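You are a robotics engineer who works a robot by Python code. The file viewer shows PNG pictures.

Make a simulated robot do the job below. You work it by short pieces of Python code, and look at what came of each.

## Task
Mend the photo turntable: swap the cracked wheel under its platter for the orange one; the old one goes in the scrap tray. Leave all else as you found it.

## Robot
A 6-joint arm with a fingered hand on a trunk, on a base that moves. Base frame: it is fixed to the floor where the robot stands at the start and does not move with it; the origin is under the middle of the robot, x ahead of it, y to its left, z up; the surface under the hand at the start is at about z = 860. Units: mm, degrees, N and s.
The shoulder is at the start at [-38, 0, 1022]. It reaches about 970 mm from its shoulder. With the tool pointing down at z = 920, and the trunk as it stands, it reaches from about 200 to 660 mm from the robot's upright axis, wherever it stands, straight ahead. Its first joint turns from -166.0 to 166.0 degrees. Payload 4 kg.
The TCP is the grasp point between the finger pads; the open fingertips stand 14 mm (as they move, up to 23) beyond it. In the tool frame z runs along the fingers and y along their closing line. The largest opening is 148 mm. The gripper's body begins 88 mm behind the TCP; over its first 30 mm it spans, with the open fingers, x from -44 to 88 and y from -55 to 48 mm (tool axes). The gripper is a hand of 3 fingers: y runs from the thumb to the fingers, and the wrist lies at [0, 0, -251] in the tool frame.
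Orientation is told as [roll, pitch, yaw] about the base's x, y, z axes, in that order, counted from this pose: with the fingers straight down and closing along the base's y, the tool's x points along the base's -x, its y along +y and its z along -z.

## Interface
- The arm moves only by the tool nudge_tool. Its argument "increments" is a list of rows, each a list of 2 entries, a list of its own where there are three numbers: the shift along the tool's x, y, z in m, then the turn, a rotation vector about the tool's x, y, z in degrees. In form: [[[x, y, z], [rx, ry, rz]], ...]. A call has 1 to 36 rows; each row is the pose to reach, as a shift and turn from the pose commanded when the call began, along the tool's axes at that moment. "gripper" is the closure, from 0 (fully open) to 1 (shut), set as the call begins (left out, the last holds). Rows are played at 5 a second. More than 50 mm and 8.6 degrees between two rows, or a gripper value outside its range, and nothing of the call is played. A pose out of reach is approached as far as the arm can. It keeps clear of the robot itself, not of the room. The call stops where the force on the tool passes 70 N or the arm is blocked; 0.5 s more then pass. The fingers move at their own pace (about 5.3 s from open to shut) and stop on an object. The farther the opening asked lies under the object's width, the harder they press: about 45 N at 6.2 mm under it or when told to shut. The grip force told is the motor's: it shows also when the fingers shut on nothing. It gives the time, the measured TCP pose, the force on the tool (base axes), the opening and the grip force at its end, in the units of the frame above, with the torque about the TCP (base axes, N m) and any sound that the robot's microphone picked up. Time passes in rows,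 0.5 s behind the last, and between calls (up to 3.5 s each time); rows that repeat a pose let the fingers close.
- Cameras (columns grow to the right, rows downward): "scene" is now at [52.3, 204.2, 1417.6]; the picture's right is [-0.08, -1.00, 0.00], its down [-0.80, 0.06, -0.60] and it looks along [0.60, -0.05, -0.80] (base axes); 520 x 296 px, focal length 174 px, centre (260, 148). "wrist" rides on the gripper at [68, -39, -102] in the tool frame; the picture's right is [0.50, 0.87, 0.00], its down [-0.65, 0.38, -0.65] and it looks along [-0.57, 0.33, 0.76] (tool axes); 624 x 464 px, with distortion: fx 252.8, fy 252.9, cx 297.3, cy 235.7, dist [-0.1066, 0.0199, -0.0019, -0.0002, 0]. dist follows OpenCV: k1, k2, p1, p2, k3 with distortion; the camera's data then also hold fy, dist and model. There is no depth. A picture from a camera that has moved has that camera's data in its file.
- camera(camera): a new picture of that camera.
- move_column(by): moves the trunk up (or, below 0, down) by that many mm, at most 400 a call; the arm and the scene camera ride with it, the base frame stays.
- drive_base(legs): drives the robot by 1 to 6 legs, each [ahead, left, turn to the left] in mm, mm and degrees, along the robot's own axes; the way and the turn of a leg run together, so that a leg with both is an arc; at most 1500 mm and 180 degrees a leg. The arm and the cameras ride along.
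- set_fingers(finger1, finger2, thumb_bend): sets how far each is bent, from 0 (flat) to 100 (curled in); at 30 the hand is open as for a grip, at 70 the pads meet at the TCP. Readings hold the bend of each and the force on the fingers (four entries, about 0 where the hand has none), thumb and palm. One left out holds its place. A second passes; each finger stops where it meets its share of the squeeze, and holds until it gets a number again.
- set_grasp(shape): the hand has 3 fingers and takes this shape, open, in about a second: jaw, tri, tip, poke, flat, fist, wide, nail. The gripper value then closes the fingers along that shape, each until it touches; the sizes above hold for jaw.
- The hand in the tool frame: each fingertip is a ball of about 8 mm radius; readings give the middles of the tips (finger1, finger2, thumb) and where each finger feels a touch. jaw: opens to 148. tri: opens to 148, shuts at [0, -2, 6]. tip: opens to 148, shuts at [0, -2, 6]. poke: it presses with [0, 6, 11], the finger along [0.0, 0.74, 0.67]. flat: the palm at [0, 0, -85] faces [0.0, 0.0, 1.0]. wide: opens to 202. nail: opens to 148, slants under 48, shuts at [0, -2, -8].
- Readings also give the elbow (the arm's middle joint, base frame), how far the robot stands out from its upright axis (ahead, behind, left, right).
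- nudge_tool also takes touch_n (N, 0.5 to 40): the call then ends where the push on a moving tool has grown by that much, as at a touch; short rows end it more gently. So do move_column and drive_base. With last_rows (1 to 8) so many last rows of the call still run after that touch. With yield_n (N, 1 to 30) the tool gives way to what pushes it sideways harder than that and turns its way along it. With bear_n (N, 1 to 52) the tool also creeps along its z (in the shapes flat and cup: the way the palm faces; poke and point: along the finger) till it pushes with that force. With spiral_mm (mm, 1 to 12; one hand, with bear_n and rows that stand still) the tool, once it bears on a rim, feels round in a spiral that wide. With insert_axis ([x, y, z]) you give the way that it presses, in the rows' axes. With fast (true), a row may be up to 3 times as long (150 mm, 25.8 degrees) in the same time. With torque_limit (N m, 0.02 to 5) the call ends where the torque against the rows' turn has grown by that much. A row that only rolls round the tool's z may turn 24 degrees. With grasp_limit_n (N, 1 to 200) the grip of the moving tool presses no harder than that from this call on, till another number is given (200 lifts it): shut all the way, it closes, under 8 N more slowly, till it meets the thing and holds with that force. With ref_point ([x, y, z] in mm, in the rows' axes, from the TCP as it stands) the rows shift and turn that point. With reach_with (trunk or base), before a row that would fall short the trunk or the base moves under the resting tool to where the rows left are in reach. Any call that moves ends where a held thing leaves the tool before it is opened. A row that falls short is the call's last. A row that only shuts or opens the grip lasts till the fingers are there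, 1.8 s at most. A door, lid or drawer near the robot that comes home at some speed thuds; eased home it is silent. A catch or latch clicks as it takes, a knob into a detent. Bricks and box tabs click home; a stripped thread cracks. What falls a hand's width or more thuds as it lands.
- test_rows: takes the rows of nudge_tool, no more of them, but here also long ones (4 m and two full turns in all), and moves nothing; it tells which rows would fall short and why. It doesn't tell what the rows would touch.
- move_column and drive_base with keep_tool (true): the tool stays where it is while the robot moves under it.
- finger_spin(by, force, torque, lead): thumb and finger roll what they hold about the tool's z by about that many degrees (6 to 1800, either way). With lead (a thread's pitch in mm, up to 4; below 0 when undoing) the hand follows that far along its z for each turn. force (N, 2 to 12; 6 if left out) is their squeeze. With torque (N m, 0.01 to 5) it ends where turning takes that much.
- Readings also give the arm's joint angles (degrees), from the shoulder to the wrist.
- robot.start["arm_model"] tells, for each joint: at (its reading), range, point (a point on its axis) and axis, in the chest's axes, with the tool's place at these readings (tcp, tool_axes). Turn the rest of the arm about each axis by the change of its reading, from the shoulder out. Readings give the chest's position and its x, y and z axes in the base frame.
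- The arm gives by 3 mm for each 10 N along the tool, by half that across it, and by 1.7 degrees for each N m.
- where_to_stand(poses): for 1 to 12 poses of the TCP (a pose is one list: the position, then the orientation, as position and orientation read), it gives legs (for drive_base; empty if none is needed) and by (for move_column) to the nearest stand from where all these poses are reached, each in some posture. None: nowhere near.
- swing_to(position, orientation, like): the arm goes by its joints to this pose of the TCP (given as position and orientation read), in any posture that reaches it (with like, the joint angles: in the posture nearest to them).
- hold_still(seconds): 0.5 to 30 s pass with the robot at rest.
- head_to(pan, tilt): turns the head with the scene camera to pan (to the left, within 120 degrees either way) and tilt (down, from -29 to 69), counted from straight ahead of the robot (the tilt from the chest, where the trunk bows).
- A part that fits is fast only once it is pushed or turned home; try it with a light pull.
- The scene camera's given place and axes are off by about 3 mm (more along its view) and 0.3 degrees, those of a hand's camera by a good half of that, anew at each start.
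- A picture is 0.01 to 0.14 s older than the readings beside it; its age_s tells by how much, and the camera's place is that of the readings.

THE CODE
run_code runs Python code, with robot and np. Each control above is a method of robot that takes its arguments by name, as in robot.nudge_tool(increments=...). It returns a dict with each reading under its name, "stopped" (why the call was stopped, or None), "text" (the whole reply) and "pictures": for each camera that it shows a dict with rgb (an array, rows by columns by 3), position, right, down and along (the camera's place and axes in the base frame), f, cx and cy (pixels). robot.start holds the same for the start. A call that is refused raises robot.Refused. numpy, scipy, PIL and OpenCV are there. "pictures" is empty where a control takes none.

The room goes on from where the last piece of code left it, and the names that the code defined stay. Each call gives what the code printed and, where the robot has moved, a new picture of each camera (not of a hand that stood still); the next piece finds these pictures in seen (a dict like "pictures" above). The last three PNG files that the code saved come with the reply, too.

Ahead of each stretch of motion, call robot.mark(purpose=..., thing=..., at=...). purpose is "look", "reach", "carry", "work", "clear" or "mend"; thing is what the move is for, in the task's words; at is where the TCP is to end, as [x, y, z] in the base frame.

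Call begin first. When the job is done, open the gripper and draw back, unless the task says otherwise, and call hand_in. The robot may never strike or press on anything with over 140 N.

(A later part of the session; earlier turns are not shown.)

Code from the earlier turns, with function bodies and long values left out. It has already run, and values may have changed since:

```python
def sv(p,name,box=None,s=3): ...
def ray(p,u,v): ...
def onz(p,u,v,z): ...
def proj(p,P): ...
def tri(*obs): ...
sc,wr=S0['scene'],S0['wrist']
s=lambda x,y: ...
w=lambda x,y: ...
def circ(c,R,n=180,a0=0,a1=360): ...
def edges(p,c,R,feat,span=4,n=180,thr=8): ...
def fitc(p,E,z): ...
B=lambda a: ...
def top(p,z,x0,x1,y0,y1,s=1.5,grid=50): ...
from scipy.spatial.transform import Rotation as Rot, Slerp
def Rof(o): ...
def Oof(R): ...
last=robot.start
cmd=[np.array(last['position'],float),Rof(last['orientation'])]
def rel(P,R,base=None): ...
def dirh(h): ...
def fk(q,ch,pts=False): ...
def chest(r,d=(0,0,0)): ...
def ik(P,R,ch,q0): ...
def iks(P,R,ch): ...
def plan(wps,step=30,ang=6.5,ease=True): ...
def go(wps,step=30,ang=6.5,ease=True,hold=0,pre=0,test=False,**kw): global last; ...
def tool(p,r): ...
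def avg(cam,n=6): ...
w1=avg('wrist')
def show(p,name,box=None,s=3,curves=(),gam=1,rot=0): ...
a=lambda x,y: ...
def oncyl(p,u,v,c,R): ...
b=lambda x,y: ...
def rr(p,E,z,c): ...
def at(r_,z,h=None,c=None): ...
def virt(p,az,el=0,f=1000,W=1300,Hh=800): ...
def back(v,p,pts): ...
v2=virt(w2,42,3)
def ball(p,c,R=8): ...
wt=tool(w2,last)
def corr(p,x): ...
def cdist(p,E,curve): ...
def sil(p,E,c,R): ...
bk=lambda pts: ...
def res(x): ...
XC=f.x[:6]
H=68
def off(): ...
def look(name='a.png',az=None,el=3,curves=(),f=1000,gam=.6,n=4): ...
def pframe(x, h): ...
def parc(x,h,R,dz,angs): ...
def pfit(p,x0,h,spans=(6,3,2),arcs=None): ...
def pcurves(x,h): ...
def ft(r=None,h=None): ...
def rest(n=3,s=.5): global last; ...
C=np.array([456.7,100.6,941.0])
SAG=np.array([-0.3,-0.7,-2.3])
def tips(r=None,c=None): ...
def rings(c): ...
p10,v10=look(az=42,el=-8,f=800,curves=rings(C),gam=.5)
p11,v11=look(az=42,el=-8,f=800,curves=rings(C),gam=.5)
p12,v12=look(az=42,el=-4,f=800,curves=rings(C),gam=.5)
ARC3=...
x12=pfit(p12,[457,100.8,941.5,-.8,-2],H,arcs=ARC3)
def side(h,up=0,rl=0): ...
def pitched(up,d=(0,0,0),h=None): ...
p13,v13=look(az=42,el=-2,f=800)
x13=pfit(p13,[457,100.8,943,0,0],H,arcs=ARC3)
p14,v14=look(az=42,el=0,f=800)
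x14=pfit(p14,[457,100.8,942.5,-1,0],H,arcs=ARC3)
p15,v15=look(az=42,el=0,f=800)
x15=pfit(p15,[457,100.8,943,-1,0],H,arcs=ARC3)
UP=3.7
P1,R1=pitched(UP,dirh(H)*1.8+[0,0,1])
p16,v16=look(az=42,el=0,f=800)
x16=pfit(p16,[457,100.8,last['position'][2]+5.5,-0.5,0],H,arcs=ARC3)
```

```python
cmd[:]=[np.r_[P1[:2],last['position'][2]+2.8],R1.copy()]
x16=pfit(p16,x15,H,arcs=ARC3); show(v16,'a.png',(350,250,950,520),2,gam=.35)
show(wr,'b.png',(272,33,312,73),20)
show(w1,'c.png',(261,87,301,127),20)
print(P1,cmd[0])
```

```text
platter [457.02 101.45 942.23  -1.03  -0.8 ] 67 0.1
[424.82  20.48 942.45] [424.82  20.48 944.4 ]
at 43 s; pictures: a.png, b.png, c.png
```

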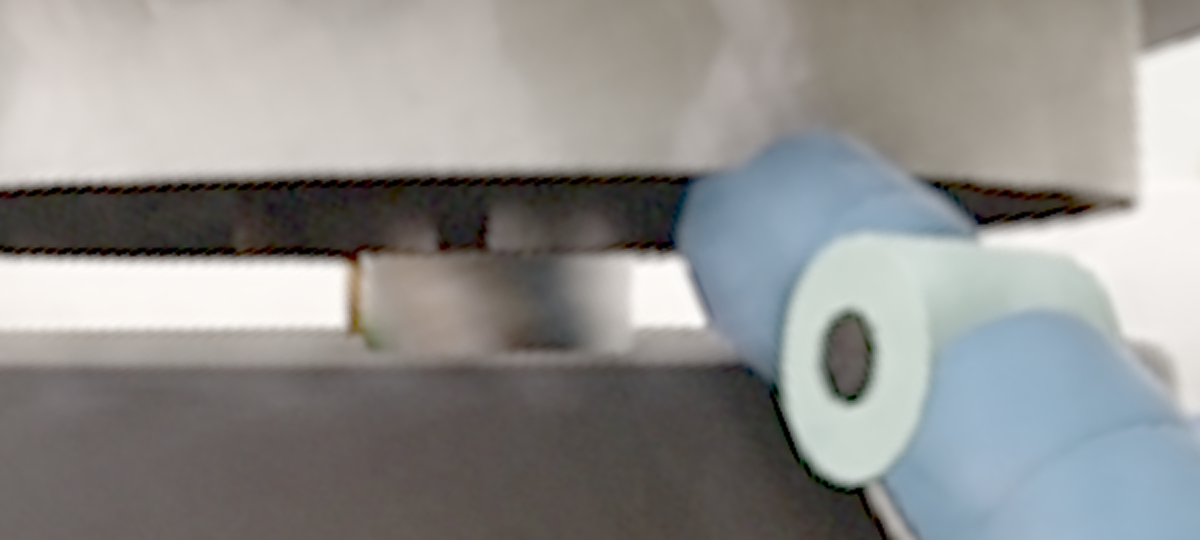

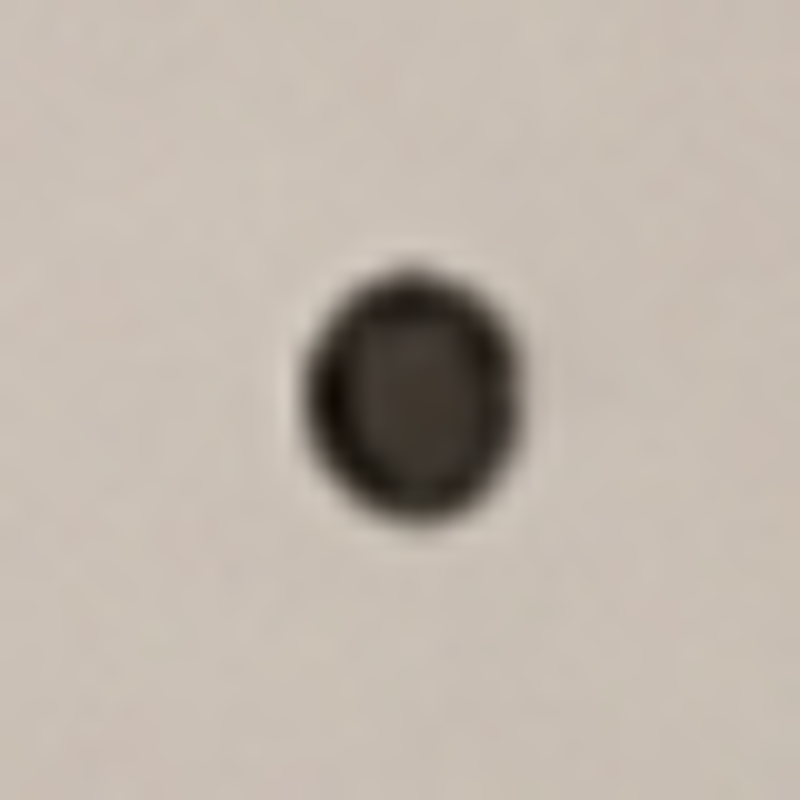

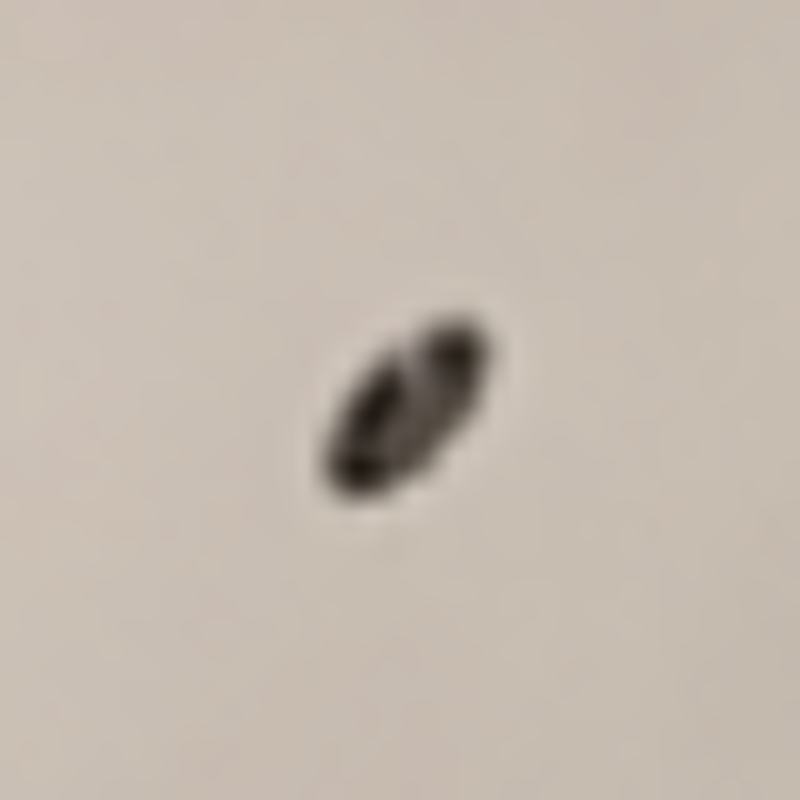

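```python
def meas(x0=None,el=0,az=None,name='a.png'):
    global xp,pw,vw
    pw,vw=look(az=H-26 if az is None else az,el=el,f=800)
    xp=pfit(pw,xp if x0 is None else x0,H,arcs=ARC3); show(vw,name,None,1,pcurves(xp,H),gam=.45)
    print('vs seat',xp-XS)
XS=np.array([456.95,100.8,941.65,0.42,-0.22]); xp=x16
UP=6.7;RL=3.3
r=go([pitched(UP,[0,0,1.2])],step=1.5,ang=.8,hold=5);ft();tips()
meas(x16+[0,0,2,1,0])
```

```text
clock: 44.6
position: [425.1, 18.6, 941.2]
orientation: [95.2, 3.2, -22.2]
contact_force: [-0.8, -2.6, -3.6]
mean force: [-0.68, -2.57, -4.17]
ft_torque: [-1.0, 0.29, -0.03]
opening: 31.7
grasp_force: 44.9
shape: jaw
bend: [71.0, 72.0, 55.0]
finger forces: [0.0, 0.1, 0.0, 0.0, 83.2, 0.0]
fingertips: [[6.8, 5.9, 3.2], [-2.0, 6.5, 4.7], [-0.2, -33.4, 3.6]]
touch: [-, -, [0.5, -33.6, 5.1]]
joint angles: [29.2, 38.5, 0.0, 118.0, 86.4, 101.6, -163.2]
elbow: [237.7, -124.9, 1243.7]
joints allow a turn about the tool's z of: [330.0, 0.0]
trunk travel left (down, up): [-172.0, 145.0]
robot x, y, heading: [-0.9, 0.8, 0.3]
stands out: [456.0, 313.0, 340.0, 267.0]
chest position: [-67.4, -0.3, 1028.7]
chest axes: [[0.982, 0.0, -0.1888], [0.0, 1.0, 0.0001], [0.1888, -0.0001, 0.982]]
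head pan, tilt: [-4.5, 53.3]
F fwd,left,up [-2.64 -0.33 -4.17] T [-0.11  1.04 -0.03]
tips out,left,z [[85.2, 5.0, 947.7], [83.8, -3.8, 948.0], [81.2, 0.2, 908.3]]
platter [456.75 100.04 944.52   0.28  -0.52] 67 0.11
vs seat [-0.2  -0.76  2.87 -0.14 -0.3 ]
at 45 s; pictures: scene, wrist, a.png
```

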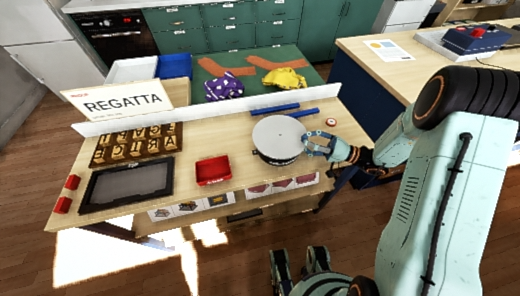

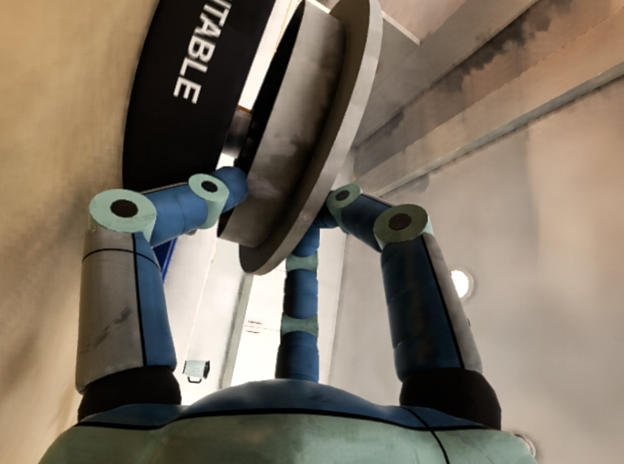

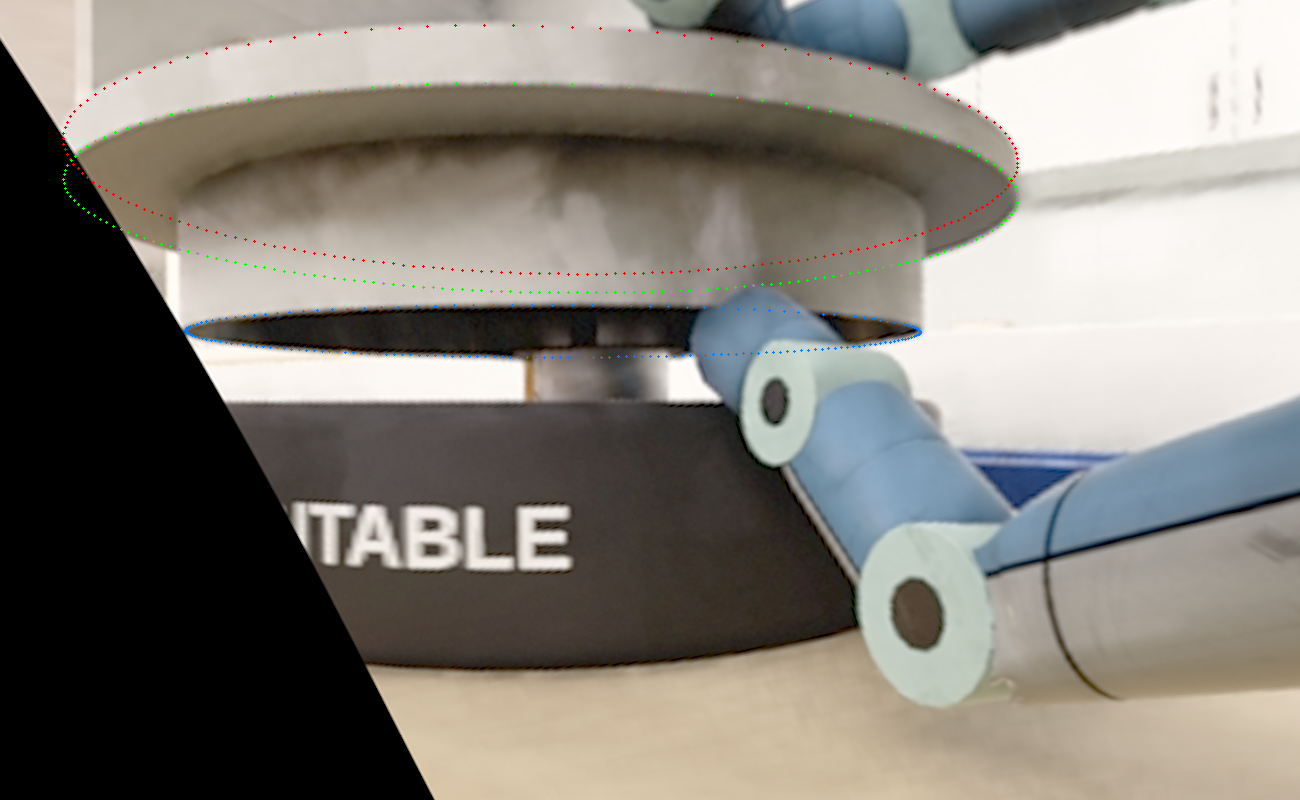

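```python
p17=pw;x17=xp
def lift(dz,step=1.5,hold=3,touch_n=10,d=(0,0,0)):
    P0=cmd[0].copy();P,R=pitched(UP,np.array(d)+[0,0,dz])
    r=go([(P,R)],step=step,ang=1,hold=hold,touch_n=touch_n)
    if r['stopped']: cmd[:]=[np.r_[P[:2],r['position'][2]+3.3],R]
    ft();tips()
lift(4,d=-dirh(H)*.5)
meas(xp+[0,0,2,0,0])
```

```text
clock: 46.2
position: [424.2, 17.6, 943.0]
orientation: [95.3, 3.1, -22.2]
contact_force: [2.0, -2.8, -10.7]
mean force: [1.86, -2.33, -11.04]
ft_torque: [-0.91, 0.21, -0.01]
opening: 33.4
grasp_force: 44.9
shape: jaw
bend: [71.0, 72.0, 54.0]
finger forces: [0.1, 0.1, 0.0, 0.0, 64.2, 0.1]
fingertips: [[7.5, 3.8, 2.0], [-2.2, 5.1, 3.7], [0.1, -35.9, 3.9]]
touch: [-, -, [1.2, -34.3, 5.7]]
joint angles: [29.2, 38.1, 0.0, 118.2, 86.4, 101.8, -163.2]
elbow: [237.2, -127.3, 1245.8]
joints allow a turn about the tool's z of: [330.0, 0.0]
trunk travel left (down, up): [-172.0, 145.0]
robot x, y, heading: [-0.9, 0.8, 0.3]
stands out: [456.0, 313.0, 340.0, 267.0]
chest position: [-67.0, -0.9, 1026.7]
chest axes: [[0.9819, 0.0, -0.1893], [0.0, 1.0, 0.0001], [0.1893, -0.0001, 0.9819]]
head pan, tilt: [-4.5, 53.3]
F fwd,left,up [ -1.46  -2.6  -11.04] T [-0.15  0.92 -0.01]
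tips out,left,z [[87.5, 6.3, 947.4], [85.9, -3.5, 948.3], [81.9, 1.0, 907.7]]
platter [455.83 100.56 944.99   0.15  -0.42] 65 0.1
vs seat [-1.12 -0.24  3.34 -0.27 -0.2 ]
at 46 s; pictures: scene, wrist, a.png
```

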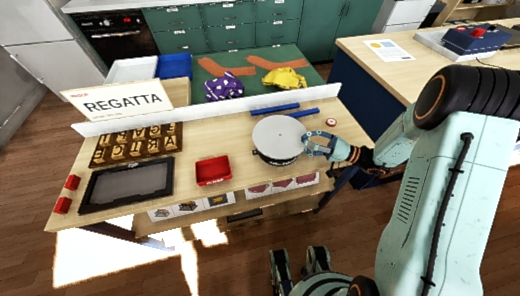

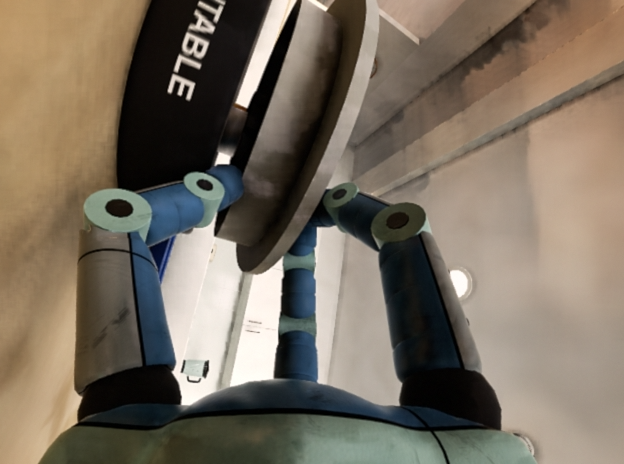

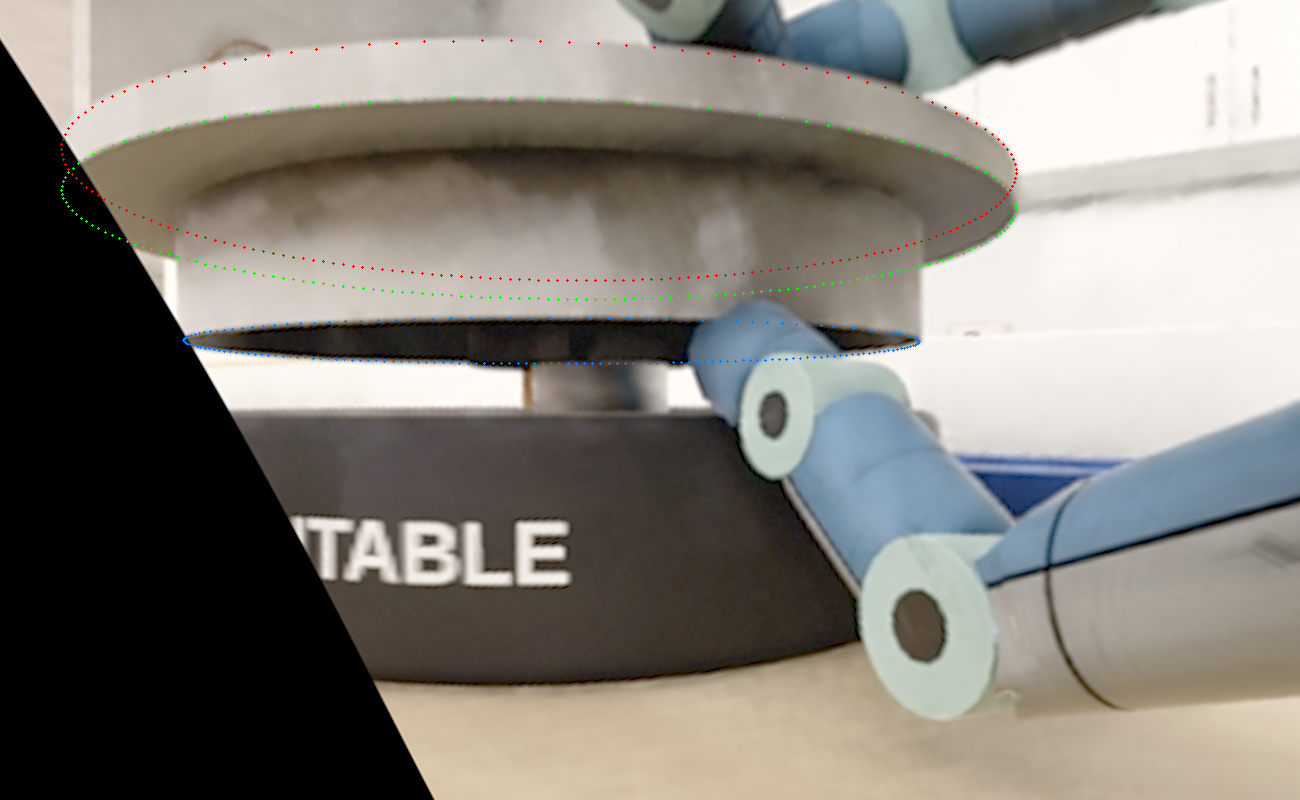

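```python
UP=7.2
lift(5,d=dirh(H+90)*-.4)
meas(xp+[0,0,3,0,0])
```

```text
clock: 48.0
position: [425.9, 18.5, 946.9]
orientation: [95.9, 3.1, -22.1]
contact_force: [-0.8, -1.8, -17.2]
mean force: [-0.88, -1.81, -17.55]
ft_torque: [-0.82, 0.22, 0.0]
opening: 36.3
grasp_force: 44.5
shape: jaw
bend: [72.0, 73.0, 51.0]
finger forces: [0.0, 0.0, 0.0, 0.0, 56.0, 0.1]
fingertips: [[7.2, 0.9, 1.4], [-1.9, 1.0, 3.6], [0.4, -39.9, 4.0]]
touch: [-, -, [2.1, -38.0, 6.8]]
joint angles: [29.2, 37.9, 0.0, 118.1, 86.6, 102.4, -162.8]
elbow: [235.7, -125.6, 1245.5]
joints allow a turn about the tool's z of: [330.0, -10.0]
trunk travel left (down, up): [-172.0, 145.0]
robot x, y, heading: [-0.9, 0.8, 0.3]
stands out: [457.0, 313.0, 340.0, 267.0]
chest position: [-66.9, -0.9, 1026.7]
chest axes: [[0.9819, 0.0, -0.1894], [0.0, 1.0, 0.0001], [0.1894, -0.0001, 0.9819]]
head pan, tilt: [-4.5, 53.3]
F fwd,left,up [ -2.01   0.14 -17.55] T [-0.1   0.84  0.  ]
tips out,left,z [[86.3, 4.9, 948.3], [84.2, -4.2, 948.2], [79.6, 0.3, 907.7]]
platter [459.8   99.85 946.31   0.6   -0.37] 48 0.1
vs seat [ 2.85 -0.95  4.66  0.18 -0.15]
at 48 s; pictures: scene, wrist, a.png
```

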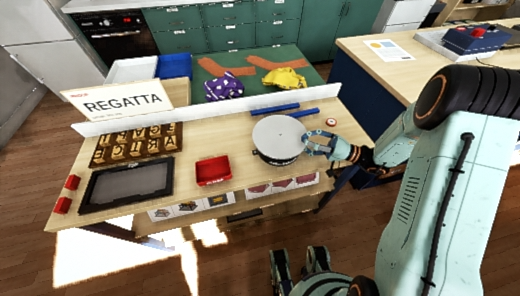

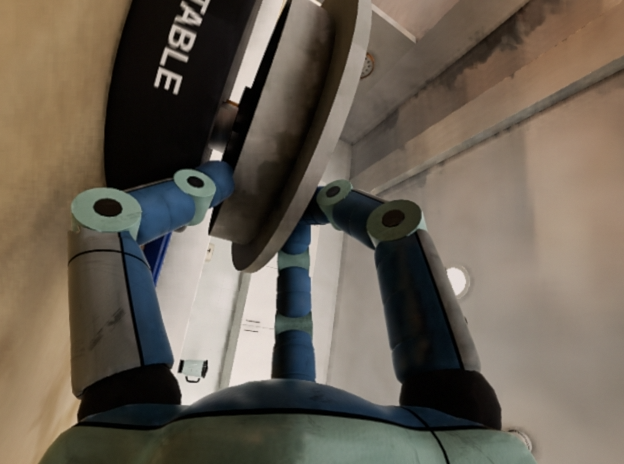

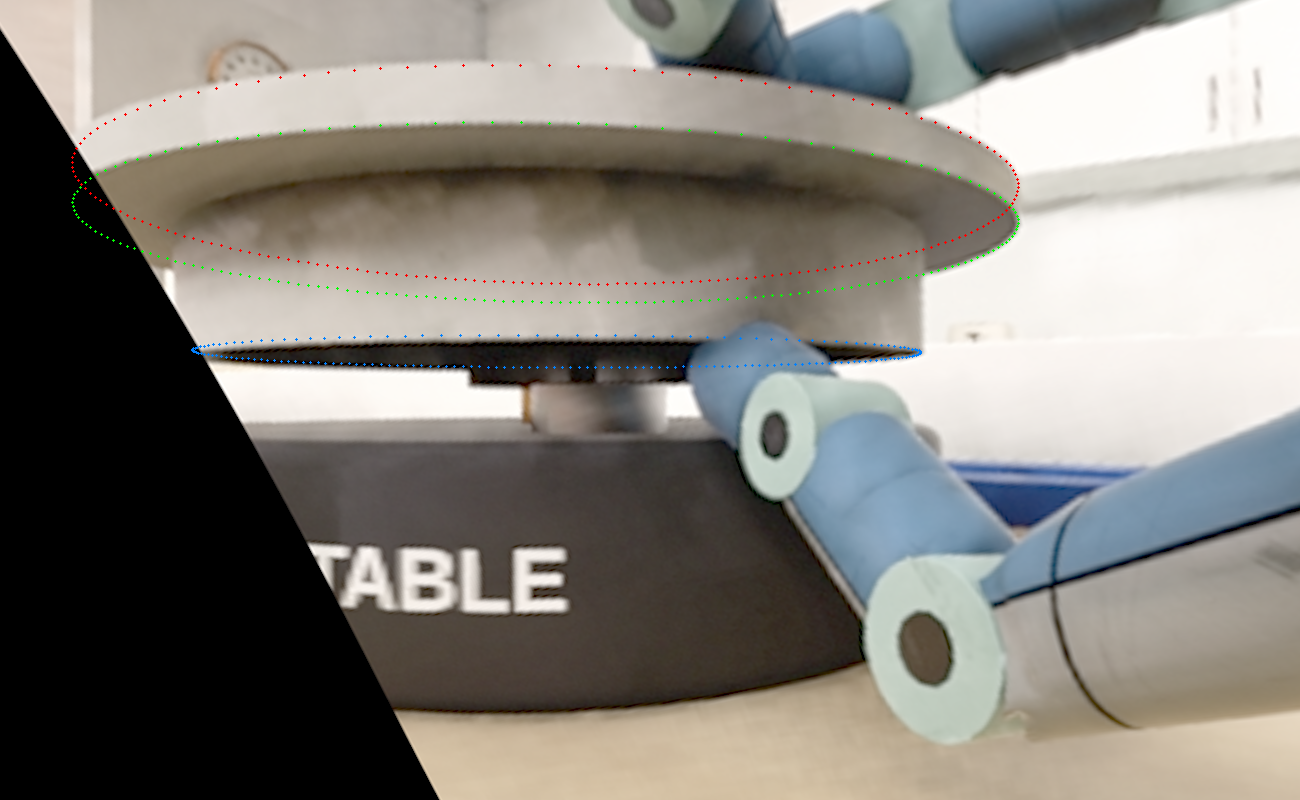

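```python
p19=pw
print('post base',onz(v12,585,497,898.3),onz(v11,597,516,898.3),onz(v13,585,487,898.3),onz(v10,592,575,898.3))
for v,us in ((v2,(447,680,503,627)),(vw,(470,533,666))):
    print(v['position'],[round(float(np.degrees(np.arctan2(*ray(v,u,420)[1][1::-1]))),2) for u in us])
p0=corr(wr,XC)
print('new wheel',tri((p0,20+176/4-.5,143/4-.5),(corr(w1,XC),1,221.3)))
En=[(20+x/4-.5,y/4-.5) for x,y in [(92,90),(105,55),(135,44),(185,65),(230,115),(256,180),(245,222),(215,237),(170,222),(125,175),(100,130)]]
print(fitc(p0,En,874))
show(p19,'a.png',(180,80,290,230),8,gam=.35,rot=120)
show(p13,'b.png',(200,80,310,230),8,gam=.35,rot=120)
```

```text
post base [412.99  45.31 898.3 ] [418.43  48.09 898.3 ] [417.64  50.13 898.3 ] [416.9   48.42 898.3 ]
[288.7 -86.7 904.5] [53.48, 40.28, 50.37, 43.32]
[324.99 -47.68 903.93] [54.68, 50.32, 40.85]
new wheel (array([ 572.2, -150.6,  874.1]), [0.2, 0.2])
(array([ 572.88, -150.05,   22.62]), np.float64(0.2352007202846913))
at 48 s; pictures: a.png, b.png
```

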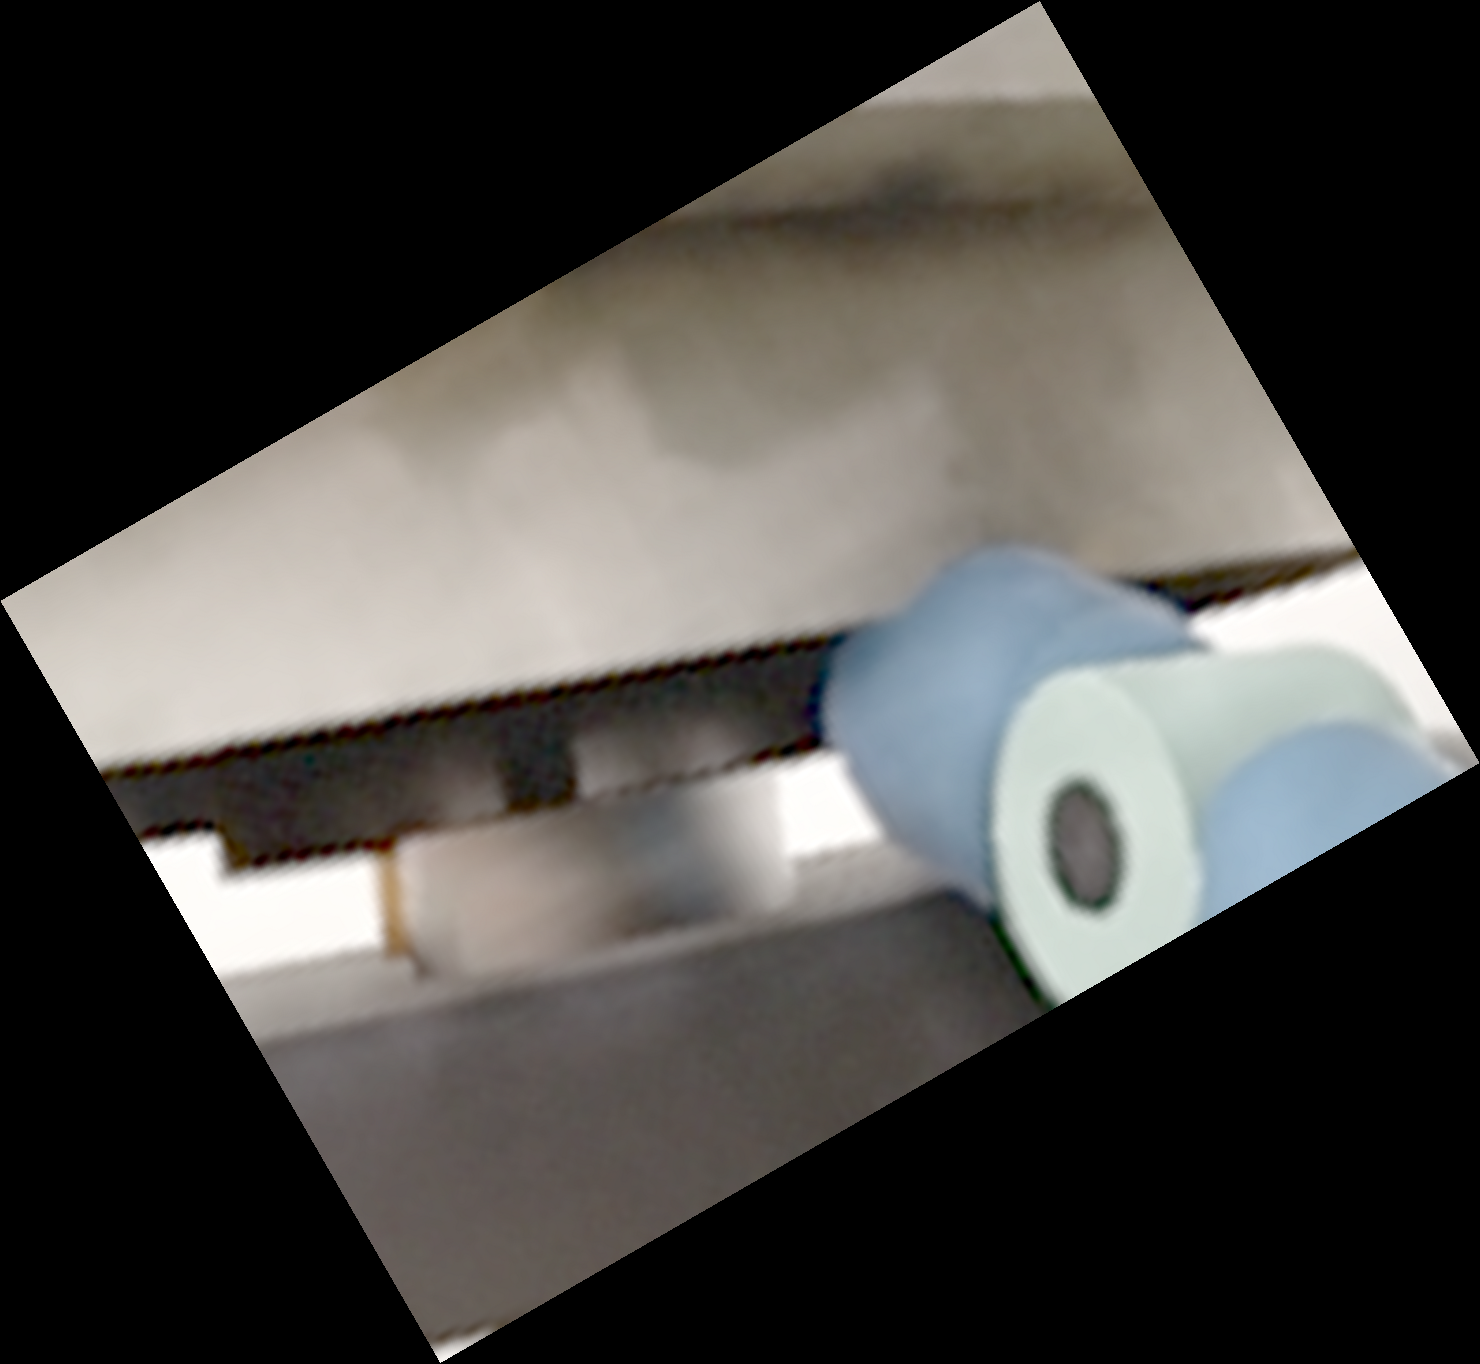

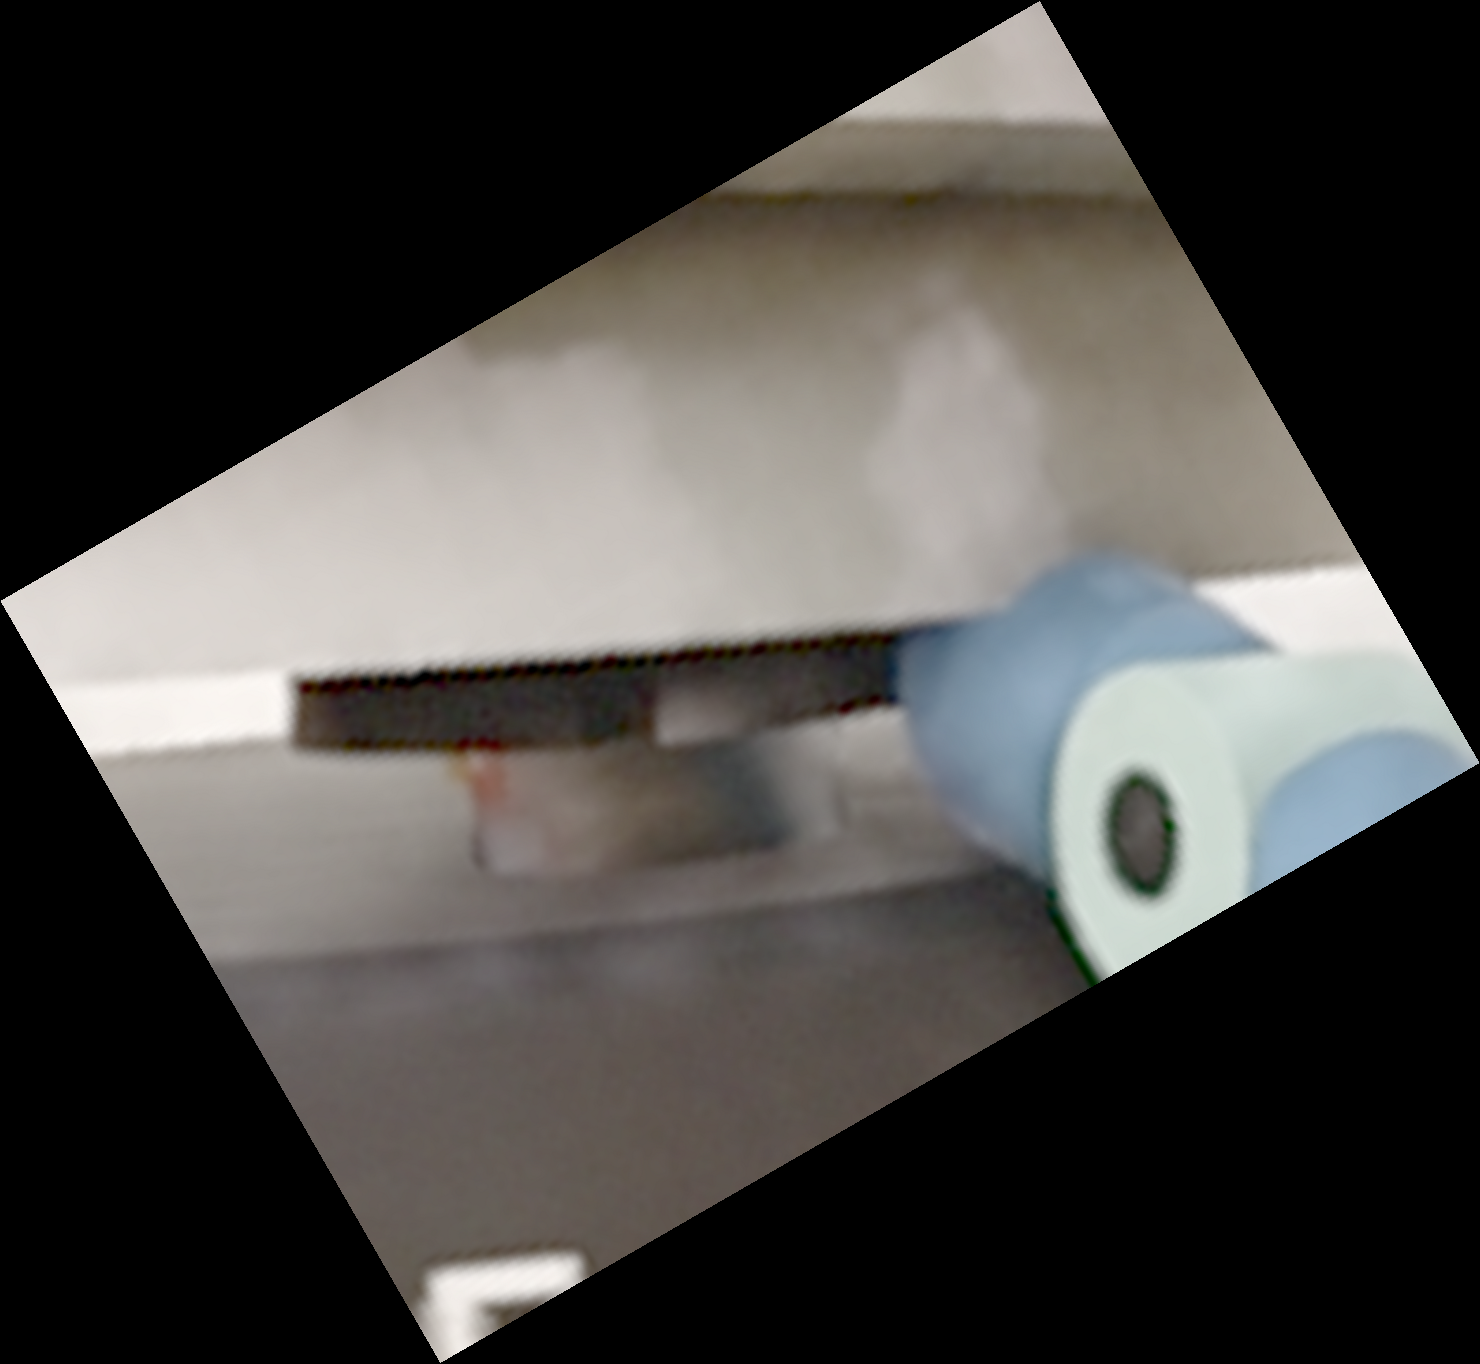

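```python
robot.mark(purpose='mend',thing='platter',at=list(at(88,946,78)))
GP=np.array([0,-20,3.5]);G0=cmd[0]+cmd[1]@GP;wps=[]
for k in range(1,5):
    t=k/4;Rz=Rot.from_euler('z',10*t,degrees=True).as_matrix();R=side(68+10*t,7.2-2.2*t,3.3-.5*t)
    wps.append((C+Rz@(G0-C)-R@GP+[0,0,-1.5*min(1,2*t)],R))
r=go(wps,step=2.5,ang=1.5,hold=4);H=78;UP=5;RL=2.8;ft();tips()
meas([457,100.8,946,.3,-.3])
```

```text
clock: 50.5
position: [439.7, 17.1, 950.9]
orientation: [95.6, 2.7, -11.9]
contact_force: [0.2, 5.4, -4.6]
mean force: [0.74, 4.31, -4.39]
ft_torque: [0.18, 0.02, 0.03]
opening: 36.9
grasp_force: 45.0
shape: jaw
bend: [72.0, 73.0, 51.0]
finger forces: [0.1, 0.0, 0.1, 0.0, 41.1, 0.0]
fingertips: [[6.2, 0.9, 0.6], [-1.9, 1.0, 3.6], [0.1, -38.5, 4.0]]
touch: [-, -, [0.2, -35.4, 1.2]]
joint angles: [27.5, 40.9, 0.0, 106.7, 80.2, 105.4, -155.8]
elbow: [250.1, -127.4, 1229.2]
joints allow a turn about the tool's z of: [320.0, -10.0]
trunk travel left (down, up): [-172.0, 145.0]
robot x, y, heading: [-0.9, 0.8, 0.3]
stands out: [479.0, 313.0, 341.0, 278.0]
chest position: [-67.4, -0.4, 1026.6]
chest axes: [[0.982, -0.0001, -0.1888], [0.0, 1.0, -0.0005], [0.1888, 0.0004, 0.982]]
head pan, tilt: [-4.5, 53.3]
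F fwd,left,up [ 4.37  0.17 -4.39] T [ 0.06 -0.17  0.03]
tips out,left,z [[84.7, 5.4, 952.1], [81.7, -2.7, 952.2], [77.5, 1.2, 913.0]]
platter [457.9  100.9  943.94  -2.21  -1.1 ] 58 0.09
vs seat [ 0.95  0.1   2.29 -2.63 -0.88]
at 51 s; pictures: scene, wrist, a.png
```

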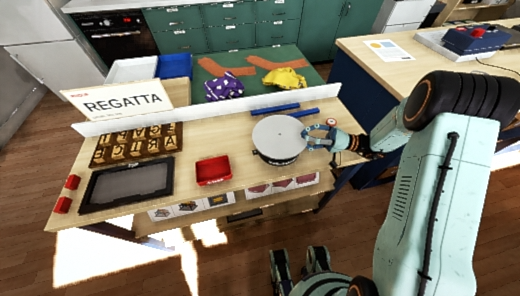

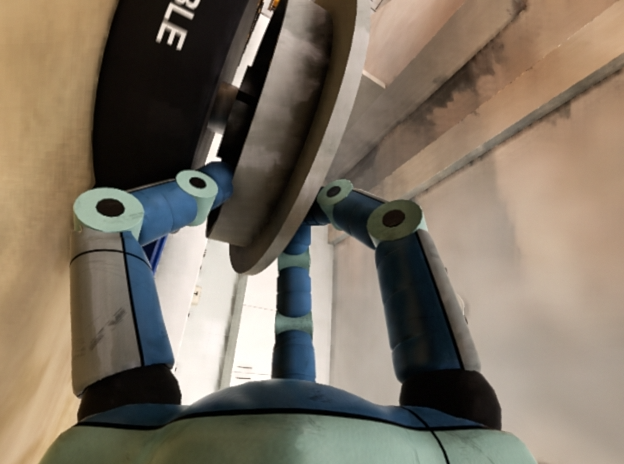

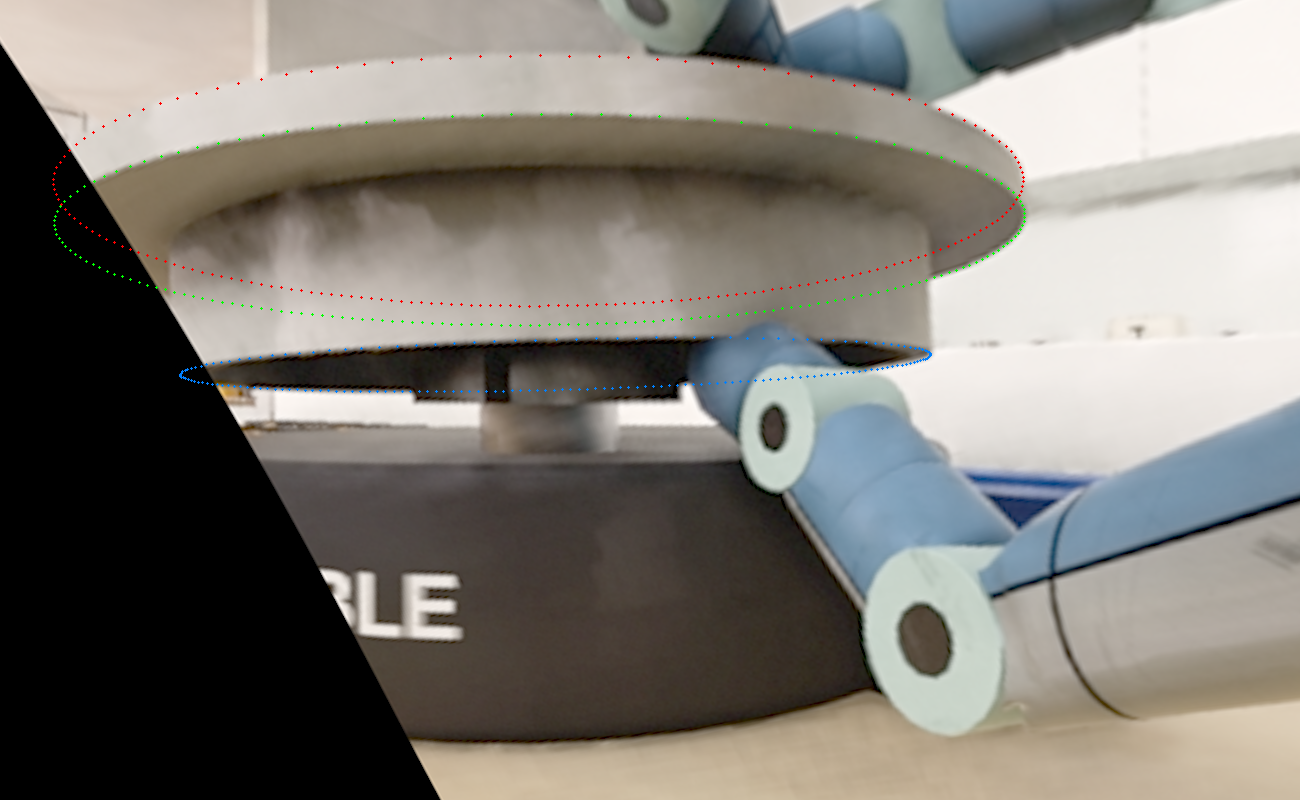

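```python
p20=pw;x20=xp
WT=corr(wt,XC); MT=np.stack([WT['right'],WT['down'],WT['along']],1)
def toolpose(p):
    M=np.stack([p['right'],p['down'],p['along']],1);R=M@MT.T;return p['position']-R@WT['position'],R
def inpl(p,x,h,pts):
    P,R=toolpose(p);c,M=pframe(x,h);X=(np.array(pts)@R.T+P-c)@M;X[:,0]*=-1;Q=M.T@R
    return X.round(1).tolist(),'relpitch',round(np.degrees(np.arcsin(Q[2,2])),1),'relroll',round(np.degrees(np.arcsin(Q[2,0])),1)
x19=pfit(p19,[456.8,100.5,944.8,0,-.4],68,arcs=ARC3)
for n,p,x,h,t in [(12,p12,x12,68,[[3,9.7,3.45],[.4,-31.1,4.6],[0,-27.8,3.3]]),(13,p13,x13,68,[[2.5,8.9,3.5],[.4,-31.1,4.6],[.8,-28.8,2.5]]),(14,p14,x14,68,[[3,10.5,6.1],[-.2,-32.1,4.9],[-.7,-35,3.8]]),
  (15,p15,x15,68,[[2.4,8.7,3.65],[.1,-31,5.1],[.4,-27.2,5.1]]),(16,p16,x16,68,[[2.4,6.2,3.95],[.1,-32.8,5.2],[0,-30.2,4.9]]),(17,p17,x17,68,[[2.4,6.2,3.95],[-.2,-33.4,3.6],[.5,-33.6,5.1]]),
  (19,p19,x19,68,[[2.6,1,2.5],[.4,-39.9,4],[2.1,-38,6.8]]),(20,p20,x20,78,[[2.1,1,2.1],[.1,-38.5,4],[.2,-35.4,1.2]])]:
    print(n,*inpl(p,x,h,t))
for u in (413,680,481,619): print(np.degrees(np.arctan2(*ray(vw,u,410)[1][1::-1])))
print(vw['position'])
rest(2)
```

```text
platter [457.57  99.27 945.17   0.26  -0.59] 59 0.08
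12 [[73.9, 1.5, 4.3], [80.5, -0.0, -36.0], [81.2, -0.5, -32.6]] relpitch -11.0 relroll 1.5
13 [[74.1, -0.6, 4.1], [76.7, -0.8, -35.9], [78.6, -0.5, -33.4]] relpitch -5.4 relroll 2.8
14 [[83.3, 1.9, 5.0], [81.4, -0.1, -37.6], [82.3, -0.5, -40.6]] relpitch 4.2 relroll 1.5
15 [[84.3, 0.6, 3.5], [80.7, 0.8, -36.1], [80.9, 0.8, -32.3]] relpitch 3.1 relroll 3.5
16 [[83.7, 0.3, 3.2], [79.9, 0.6, -35.7], [80.3, 0.3, -33.1]] relpitch 3.8 relroll 3.9
17 [[84.5, 0.7, 3.1], [81.5, 0.7, -36.5], [80.0, 1.4, -36.5]] relpitch 4.8 relroll 3.7
19 [[85.4, 0.6, 4.1], [79.9, 1.0, -36.6], [77.3, 2.6, -34.3]] relpitch 5.6 relroll 3.8
20 [[84.1, 0.2, 3.7], [76.9, 0.8, -35.2], [80.1, 0.7, -32.5]] relpitch 7.8 relroll 3.8
68.50192284840983
49.8524145717015
63.92835654515764
54.21910119414888
[353.43 -65.35 905.95]
[[ 4.81  0.34 -4.06]
 [ 5.03  0.94 -3.65]] 
 [[  3.68 -12.51   2.  ]
 [  2.08  -9.78   2.  ]]
at 52 s; pictures: scene, wrist
```

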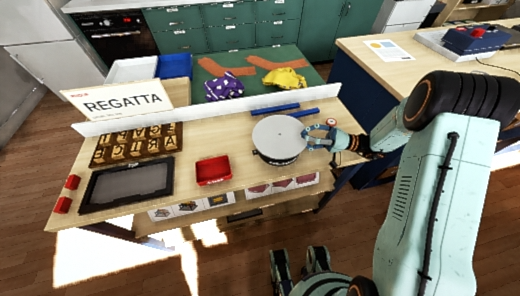

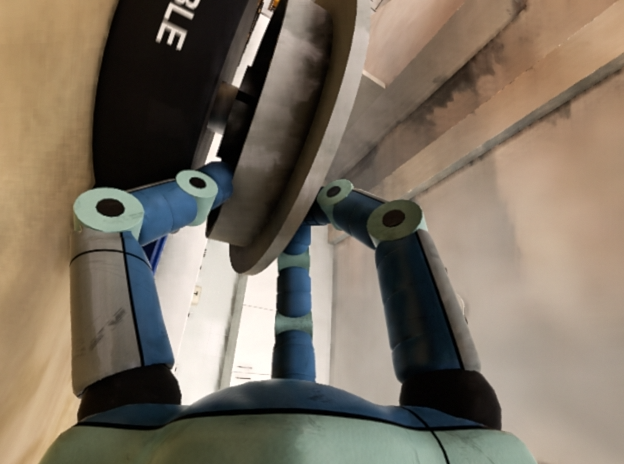

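```python
robot.mark(purpose='mend',thing='platter',at=list(at(128,968,58)))
GP=np.array([0,-38,5.])
def byg(r_,z,h,up,rl,g=None,c=None):
    R=side(h,up,rl);return at(r_,z,h,c)-SAG-R@(GP if g is None else g),R
r=go([byg(80,907,78,-3,1.5),byg(92,906.3,78,-10,0),byg(122,915,77,-6,0)],step=5,ang=3,pre=1,gripper=0.6,touch_n=25);ft();tips()
p21,v21=look(az=54,el=-4,f=800,curves=rings(C),gam=.5)
```

```text
clock: 56.8
position: [429.3, -19.3, 951.4]
orientation: [84.3, 0.1, -13.2]
contact_force: [-0.3, -0.7, -0.3]
ft_torque: [0.0, 0.02, 0.02]
opening: 60.1
grasp_force: 0.0
shape: jaw
bend: [54.0, 54.0, 54.0]
finger forces: [0.0, 0.0, 0.1, 0.0, 0.0, 0.1]
fingertips: [[33.1, 18.7, 5.8], [-33.8, 18.8, 5.8], [-0.6, -38.2, 5.8]]
joint angles: [32.5, 35.1, 0.0, 107.3, 73.3, 98.5, -154.7]
elbow: [221.3, -134.0, 1262.8]
joints allow a turn about the tool's z of: [320.0, -10.0]
trunk travel left (down, up): [-172.0, 145.0]
robot x, y, heading: [-0.9, 0.8, 0.3]
stands out: [488.0, 313.0, 340.0, 313.0]
chest position: [-67.8, -0.0, 1027.1]
chest axes: [[0.982, 0.0, -0.1886], [0.0, 1.0, 0.0], [0.1886, 0.0, 0.982]]
head pan, tilt: [-4.5, 53.3]
F fwd,left,up [-0.75  0.15 -0.3 ] T [0.02 0.   0.02]
tips out,left,z [[114.7, 34.8, 969.5], [116.0, -32.1, 969.5], [121.0, 1.3, 912.8]]
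at 57 s; pictures: scene, wrist, a.png
```

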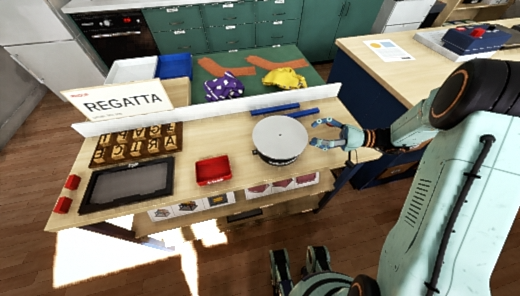

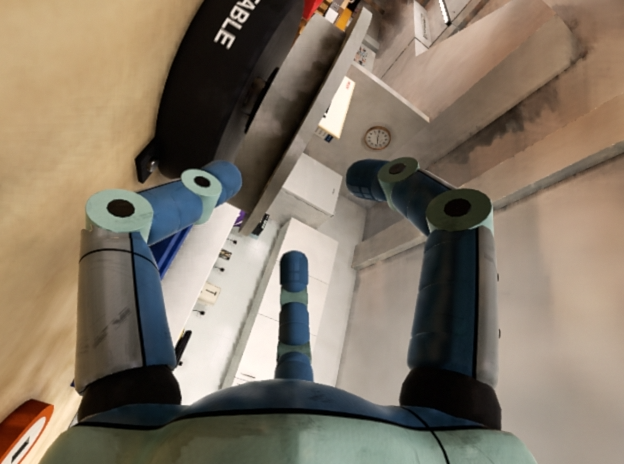

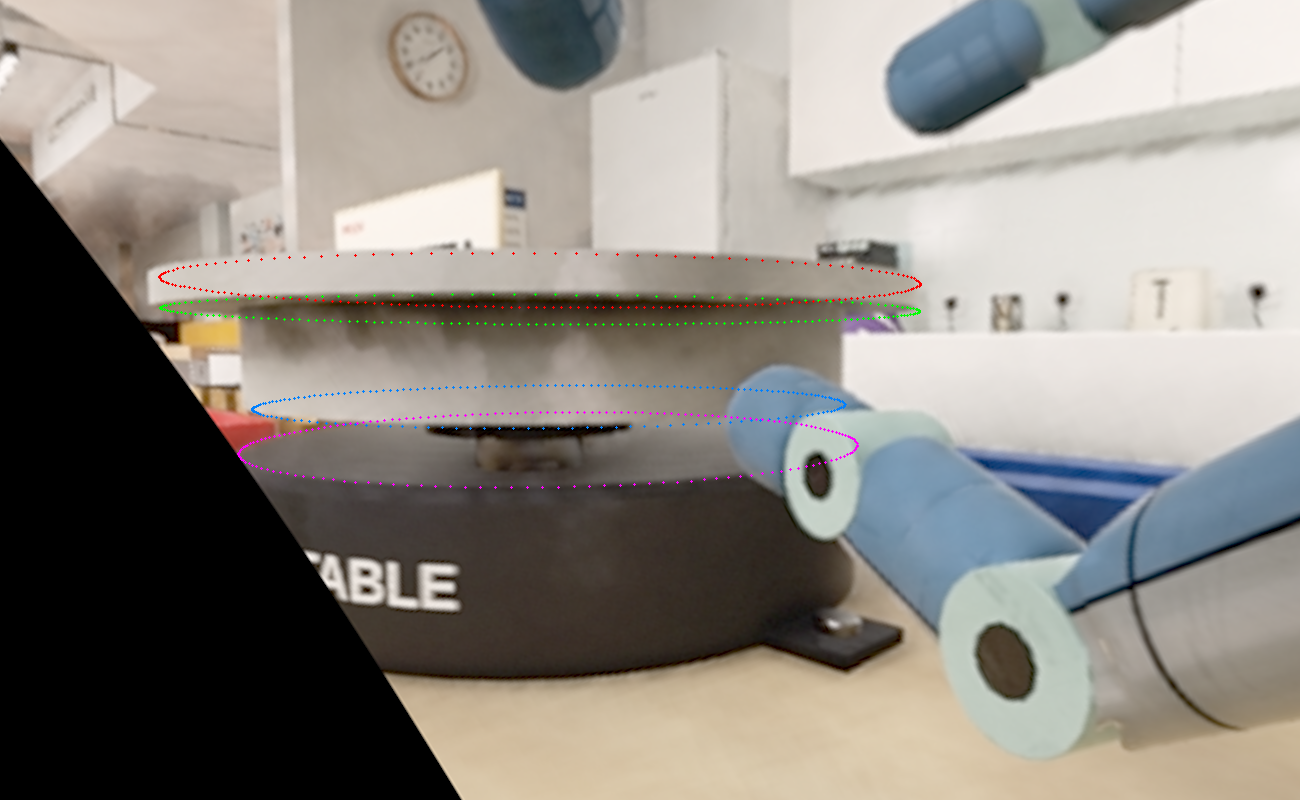

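```python
def fing(**k):
    global last
    last=robot.set_fingers(**k)
    print({a:last.get(a) for a in ('stopped','position','orientation','bend','fingertips','touch','finger forces','grasp_force')})
fing(finger1=42,finger2=42,thumb_bend=84)
```

```text
{'stopped': None, 'position': [429.2, -19.3, 951.6], 'orientation': [84.1, 0.0, -13.0], 'bend': [42.0, 42.0, 90.0], 'fingertips': [[52.2, 29.9, 6.1], [-51.6, 29.4, 6.5], [0.0, 14.9, -12.7]], 'touch': None, 'finger forces': [0.0, 0.1, 0.0, 0.0, 0.1, 0.0], 'grasp_force': 0.0}
at 58 s; pictures: scene, wrist
```

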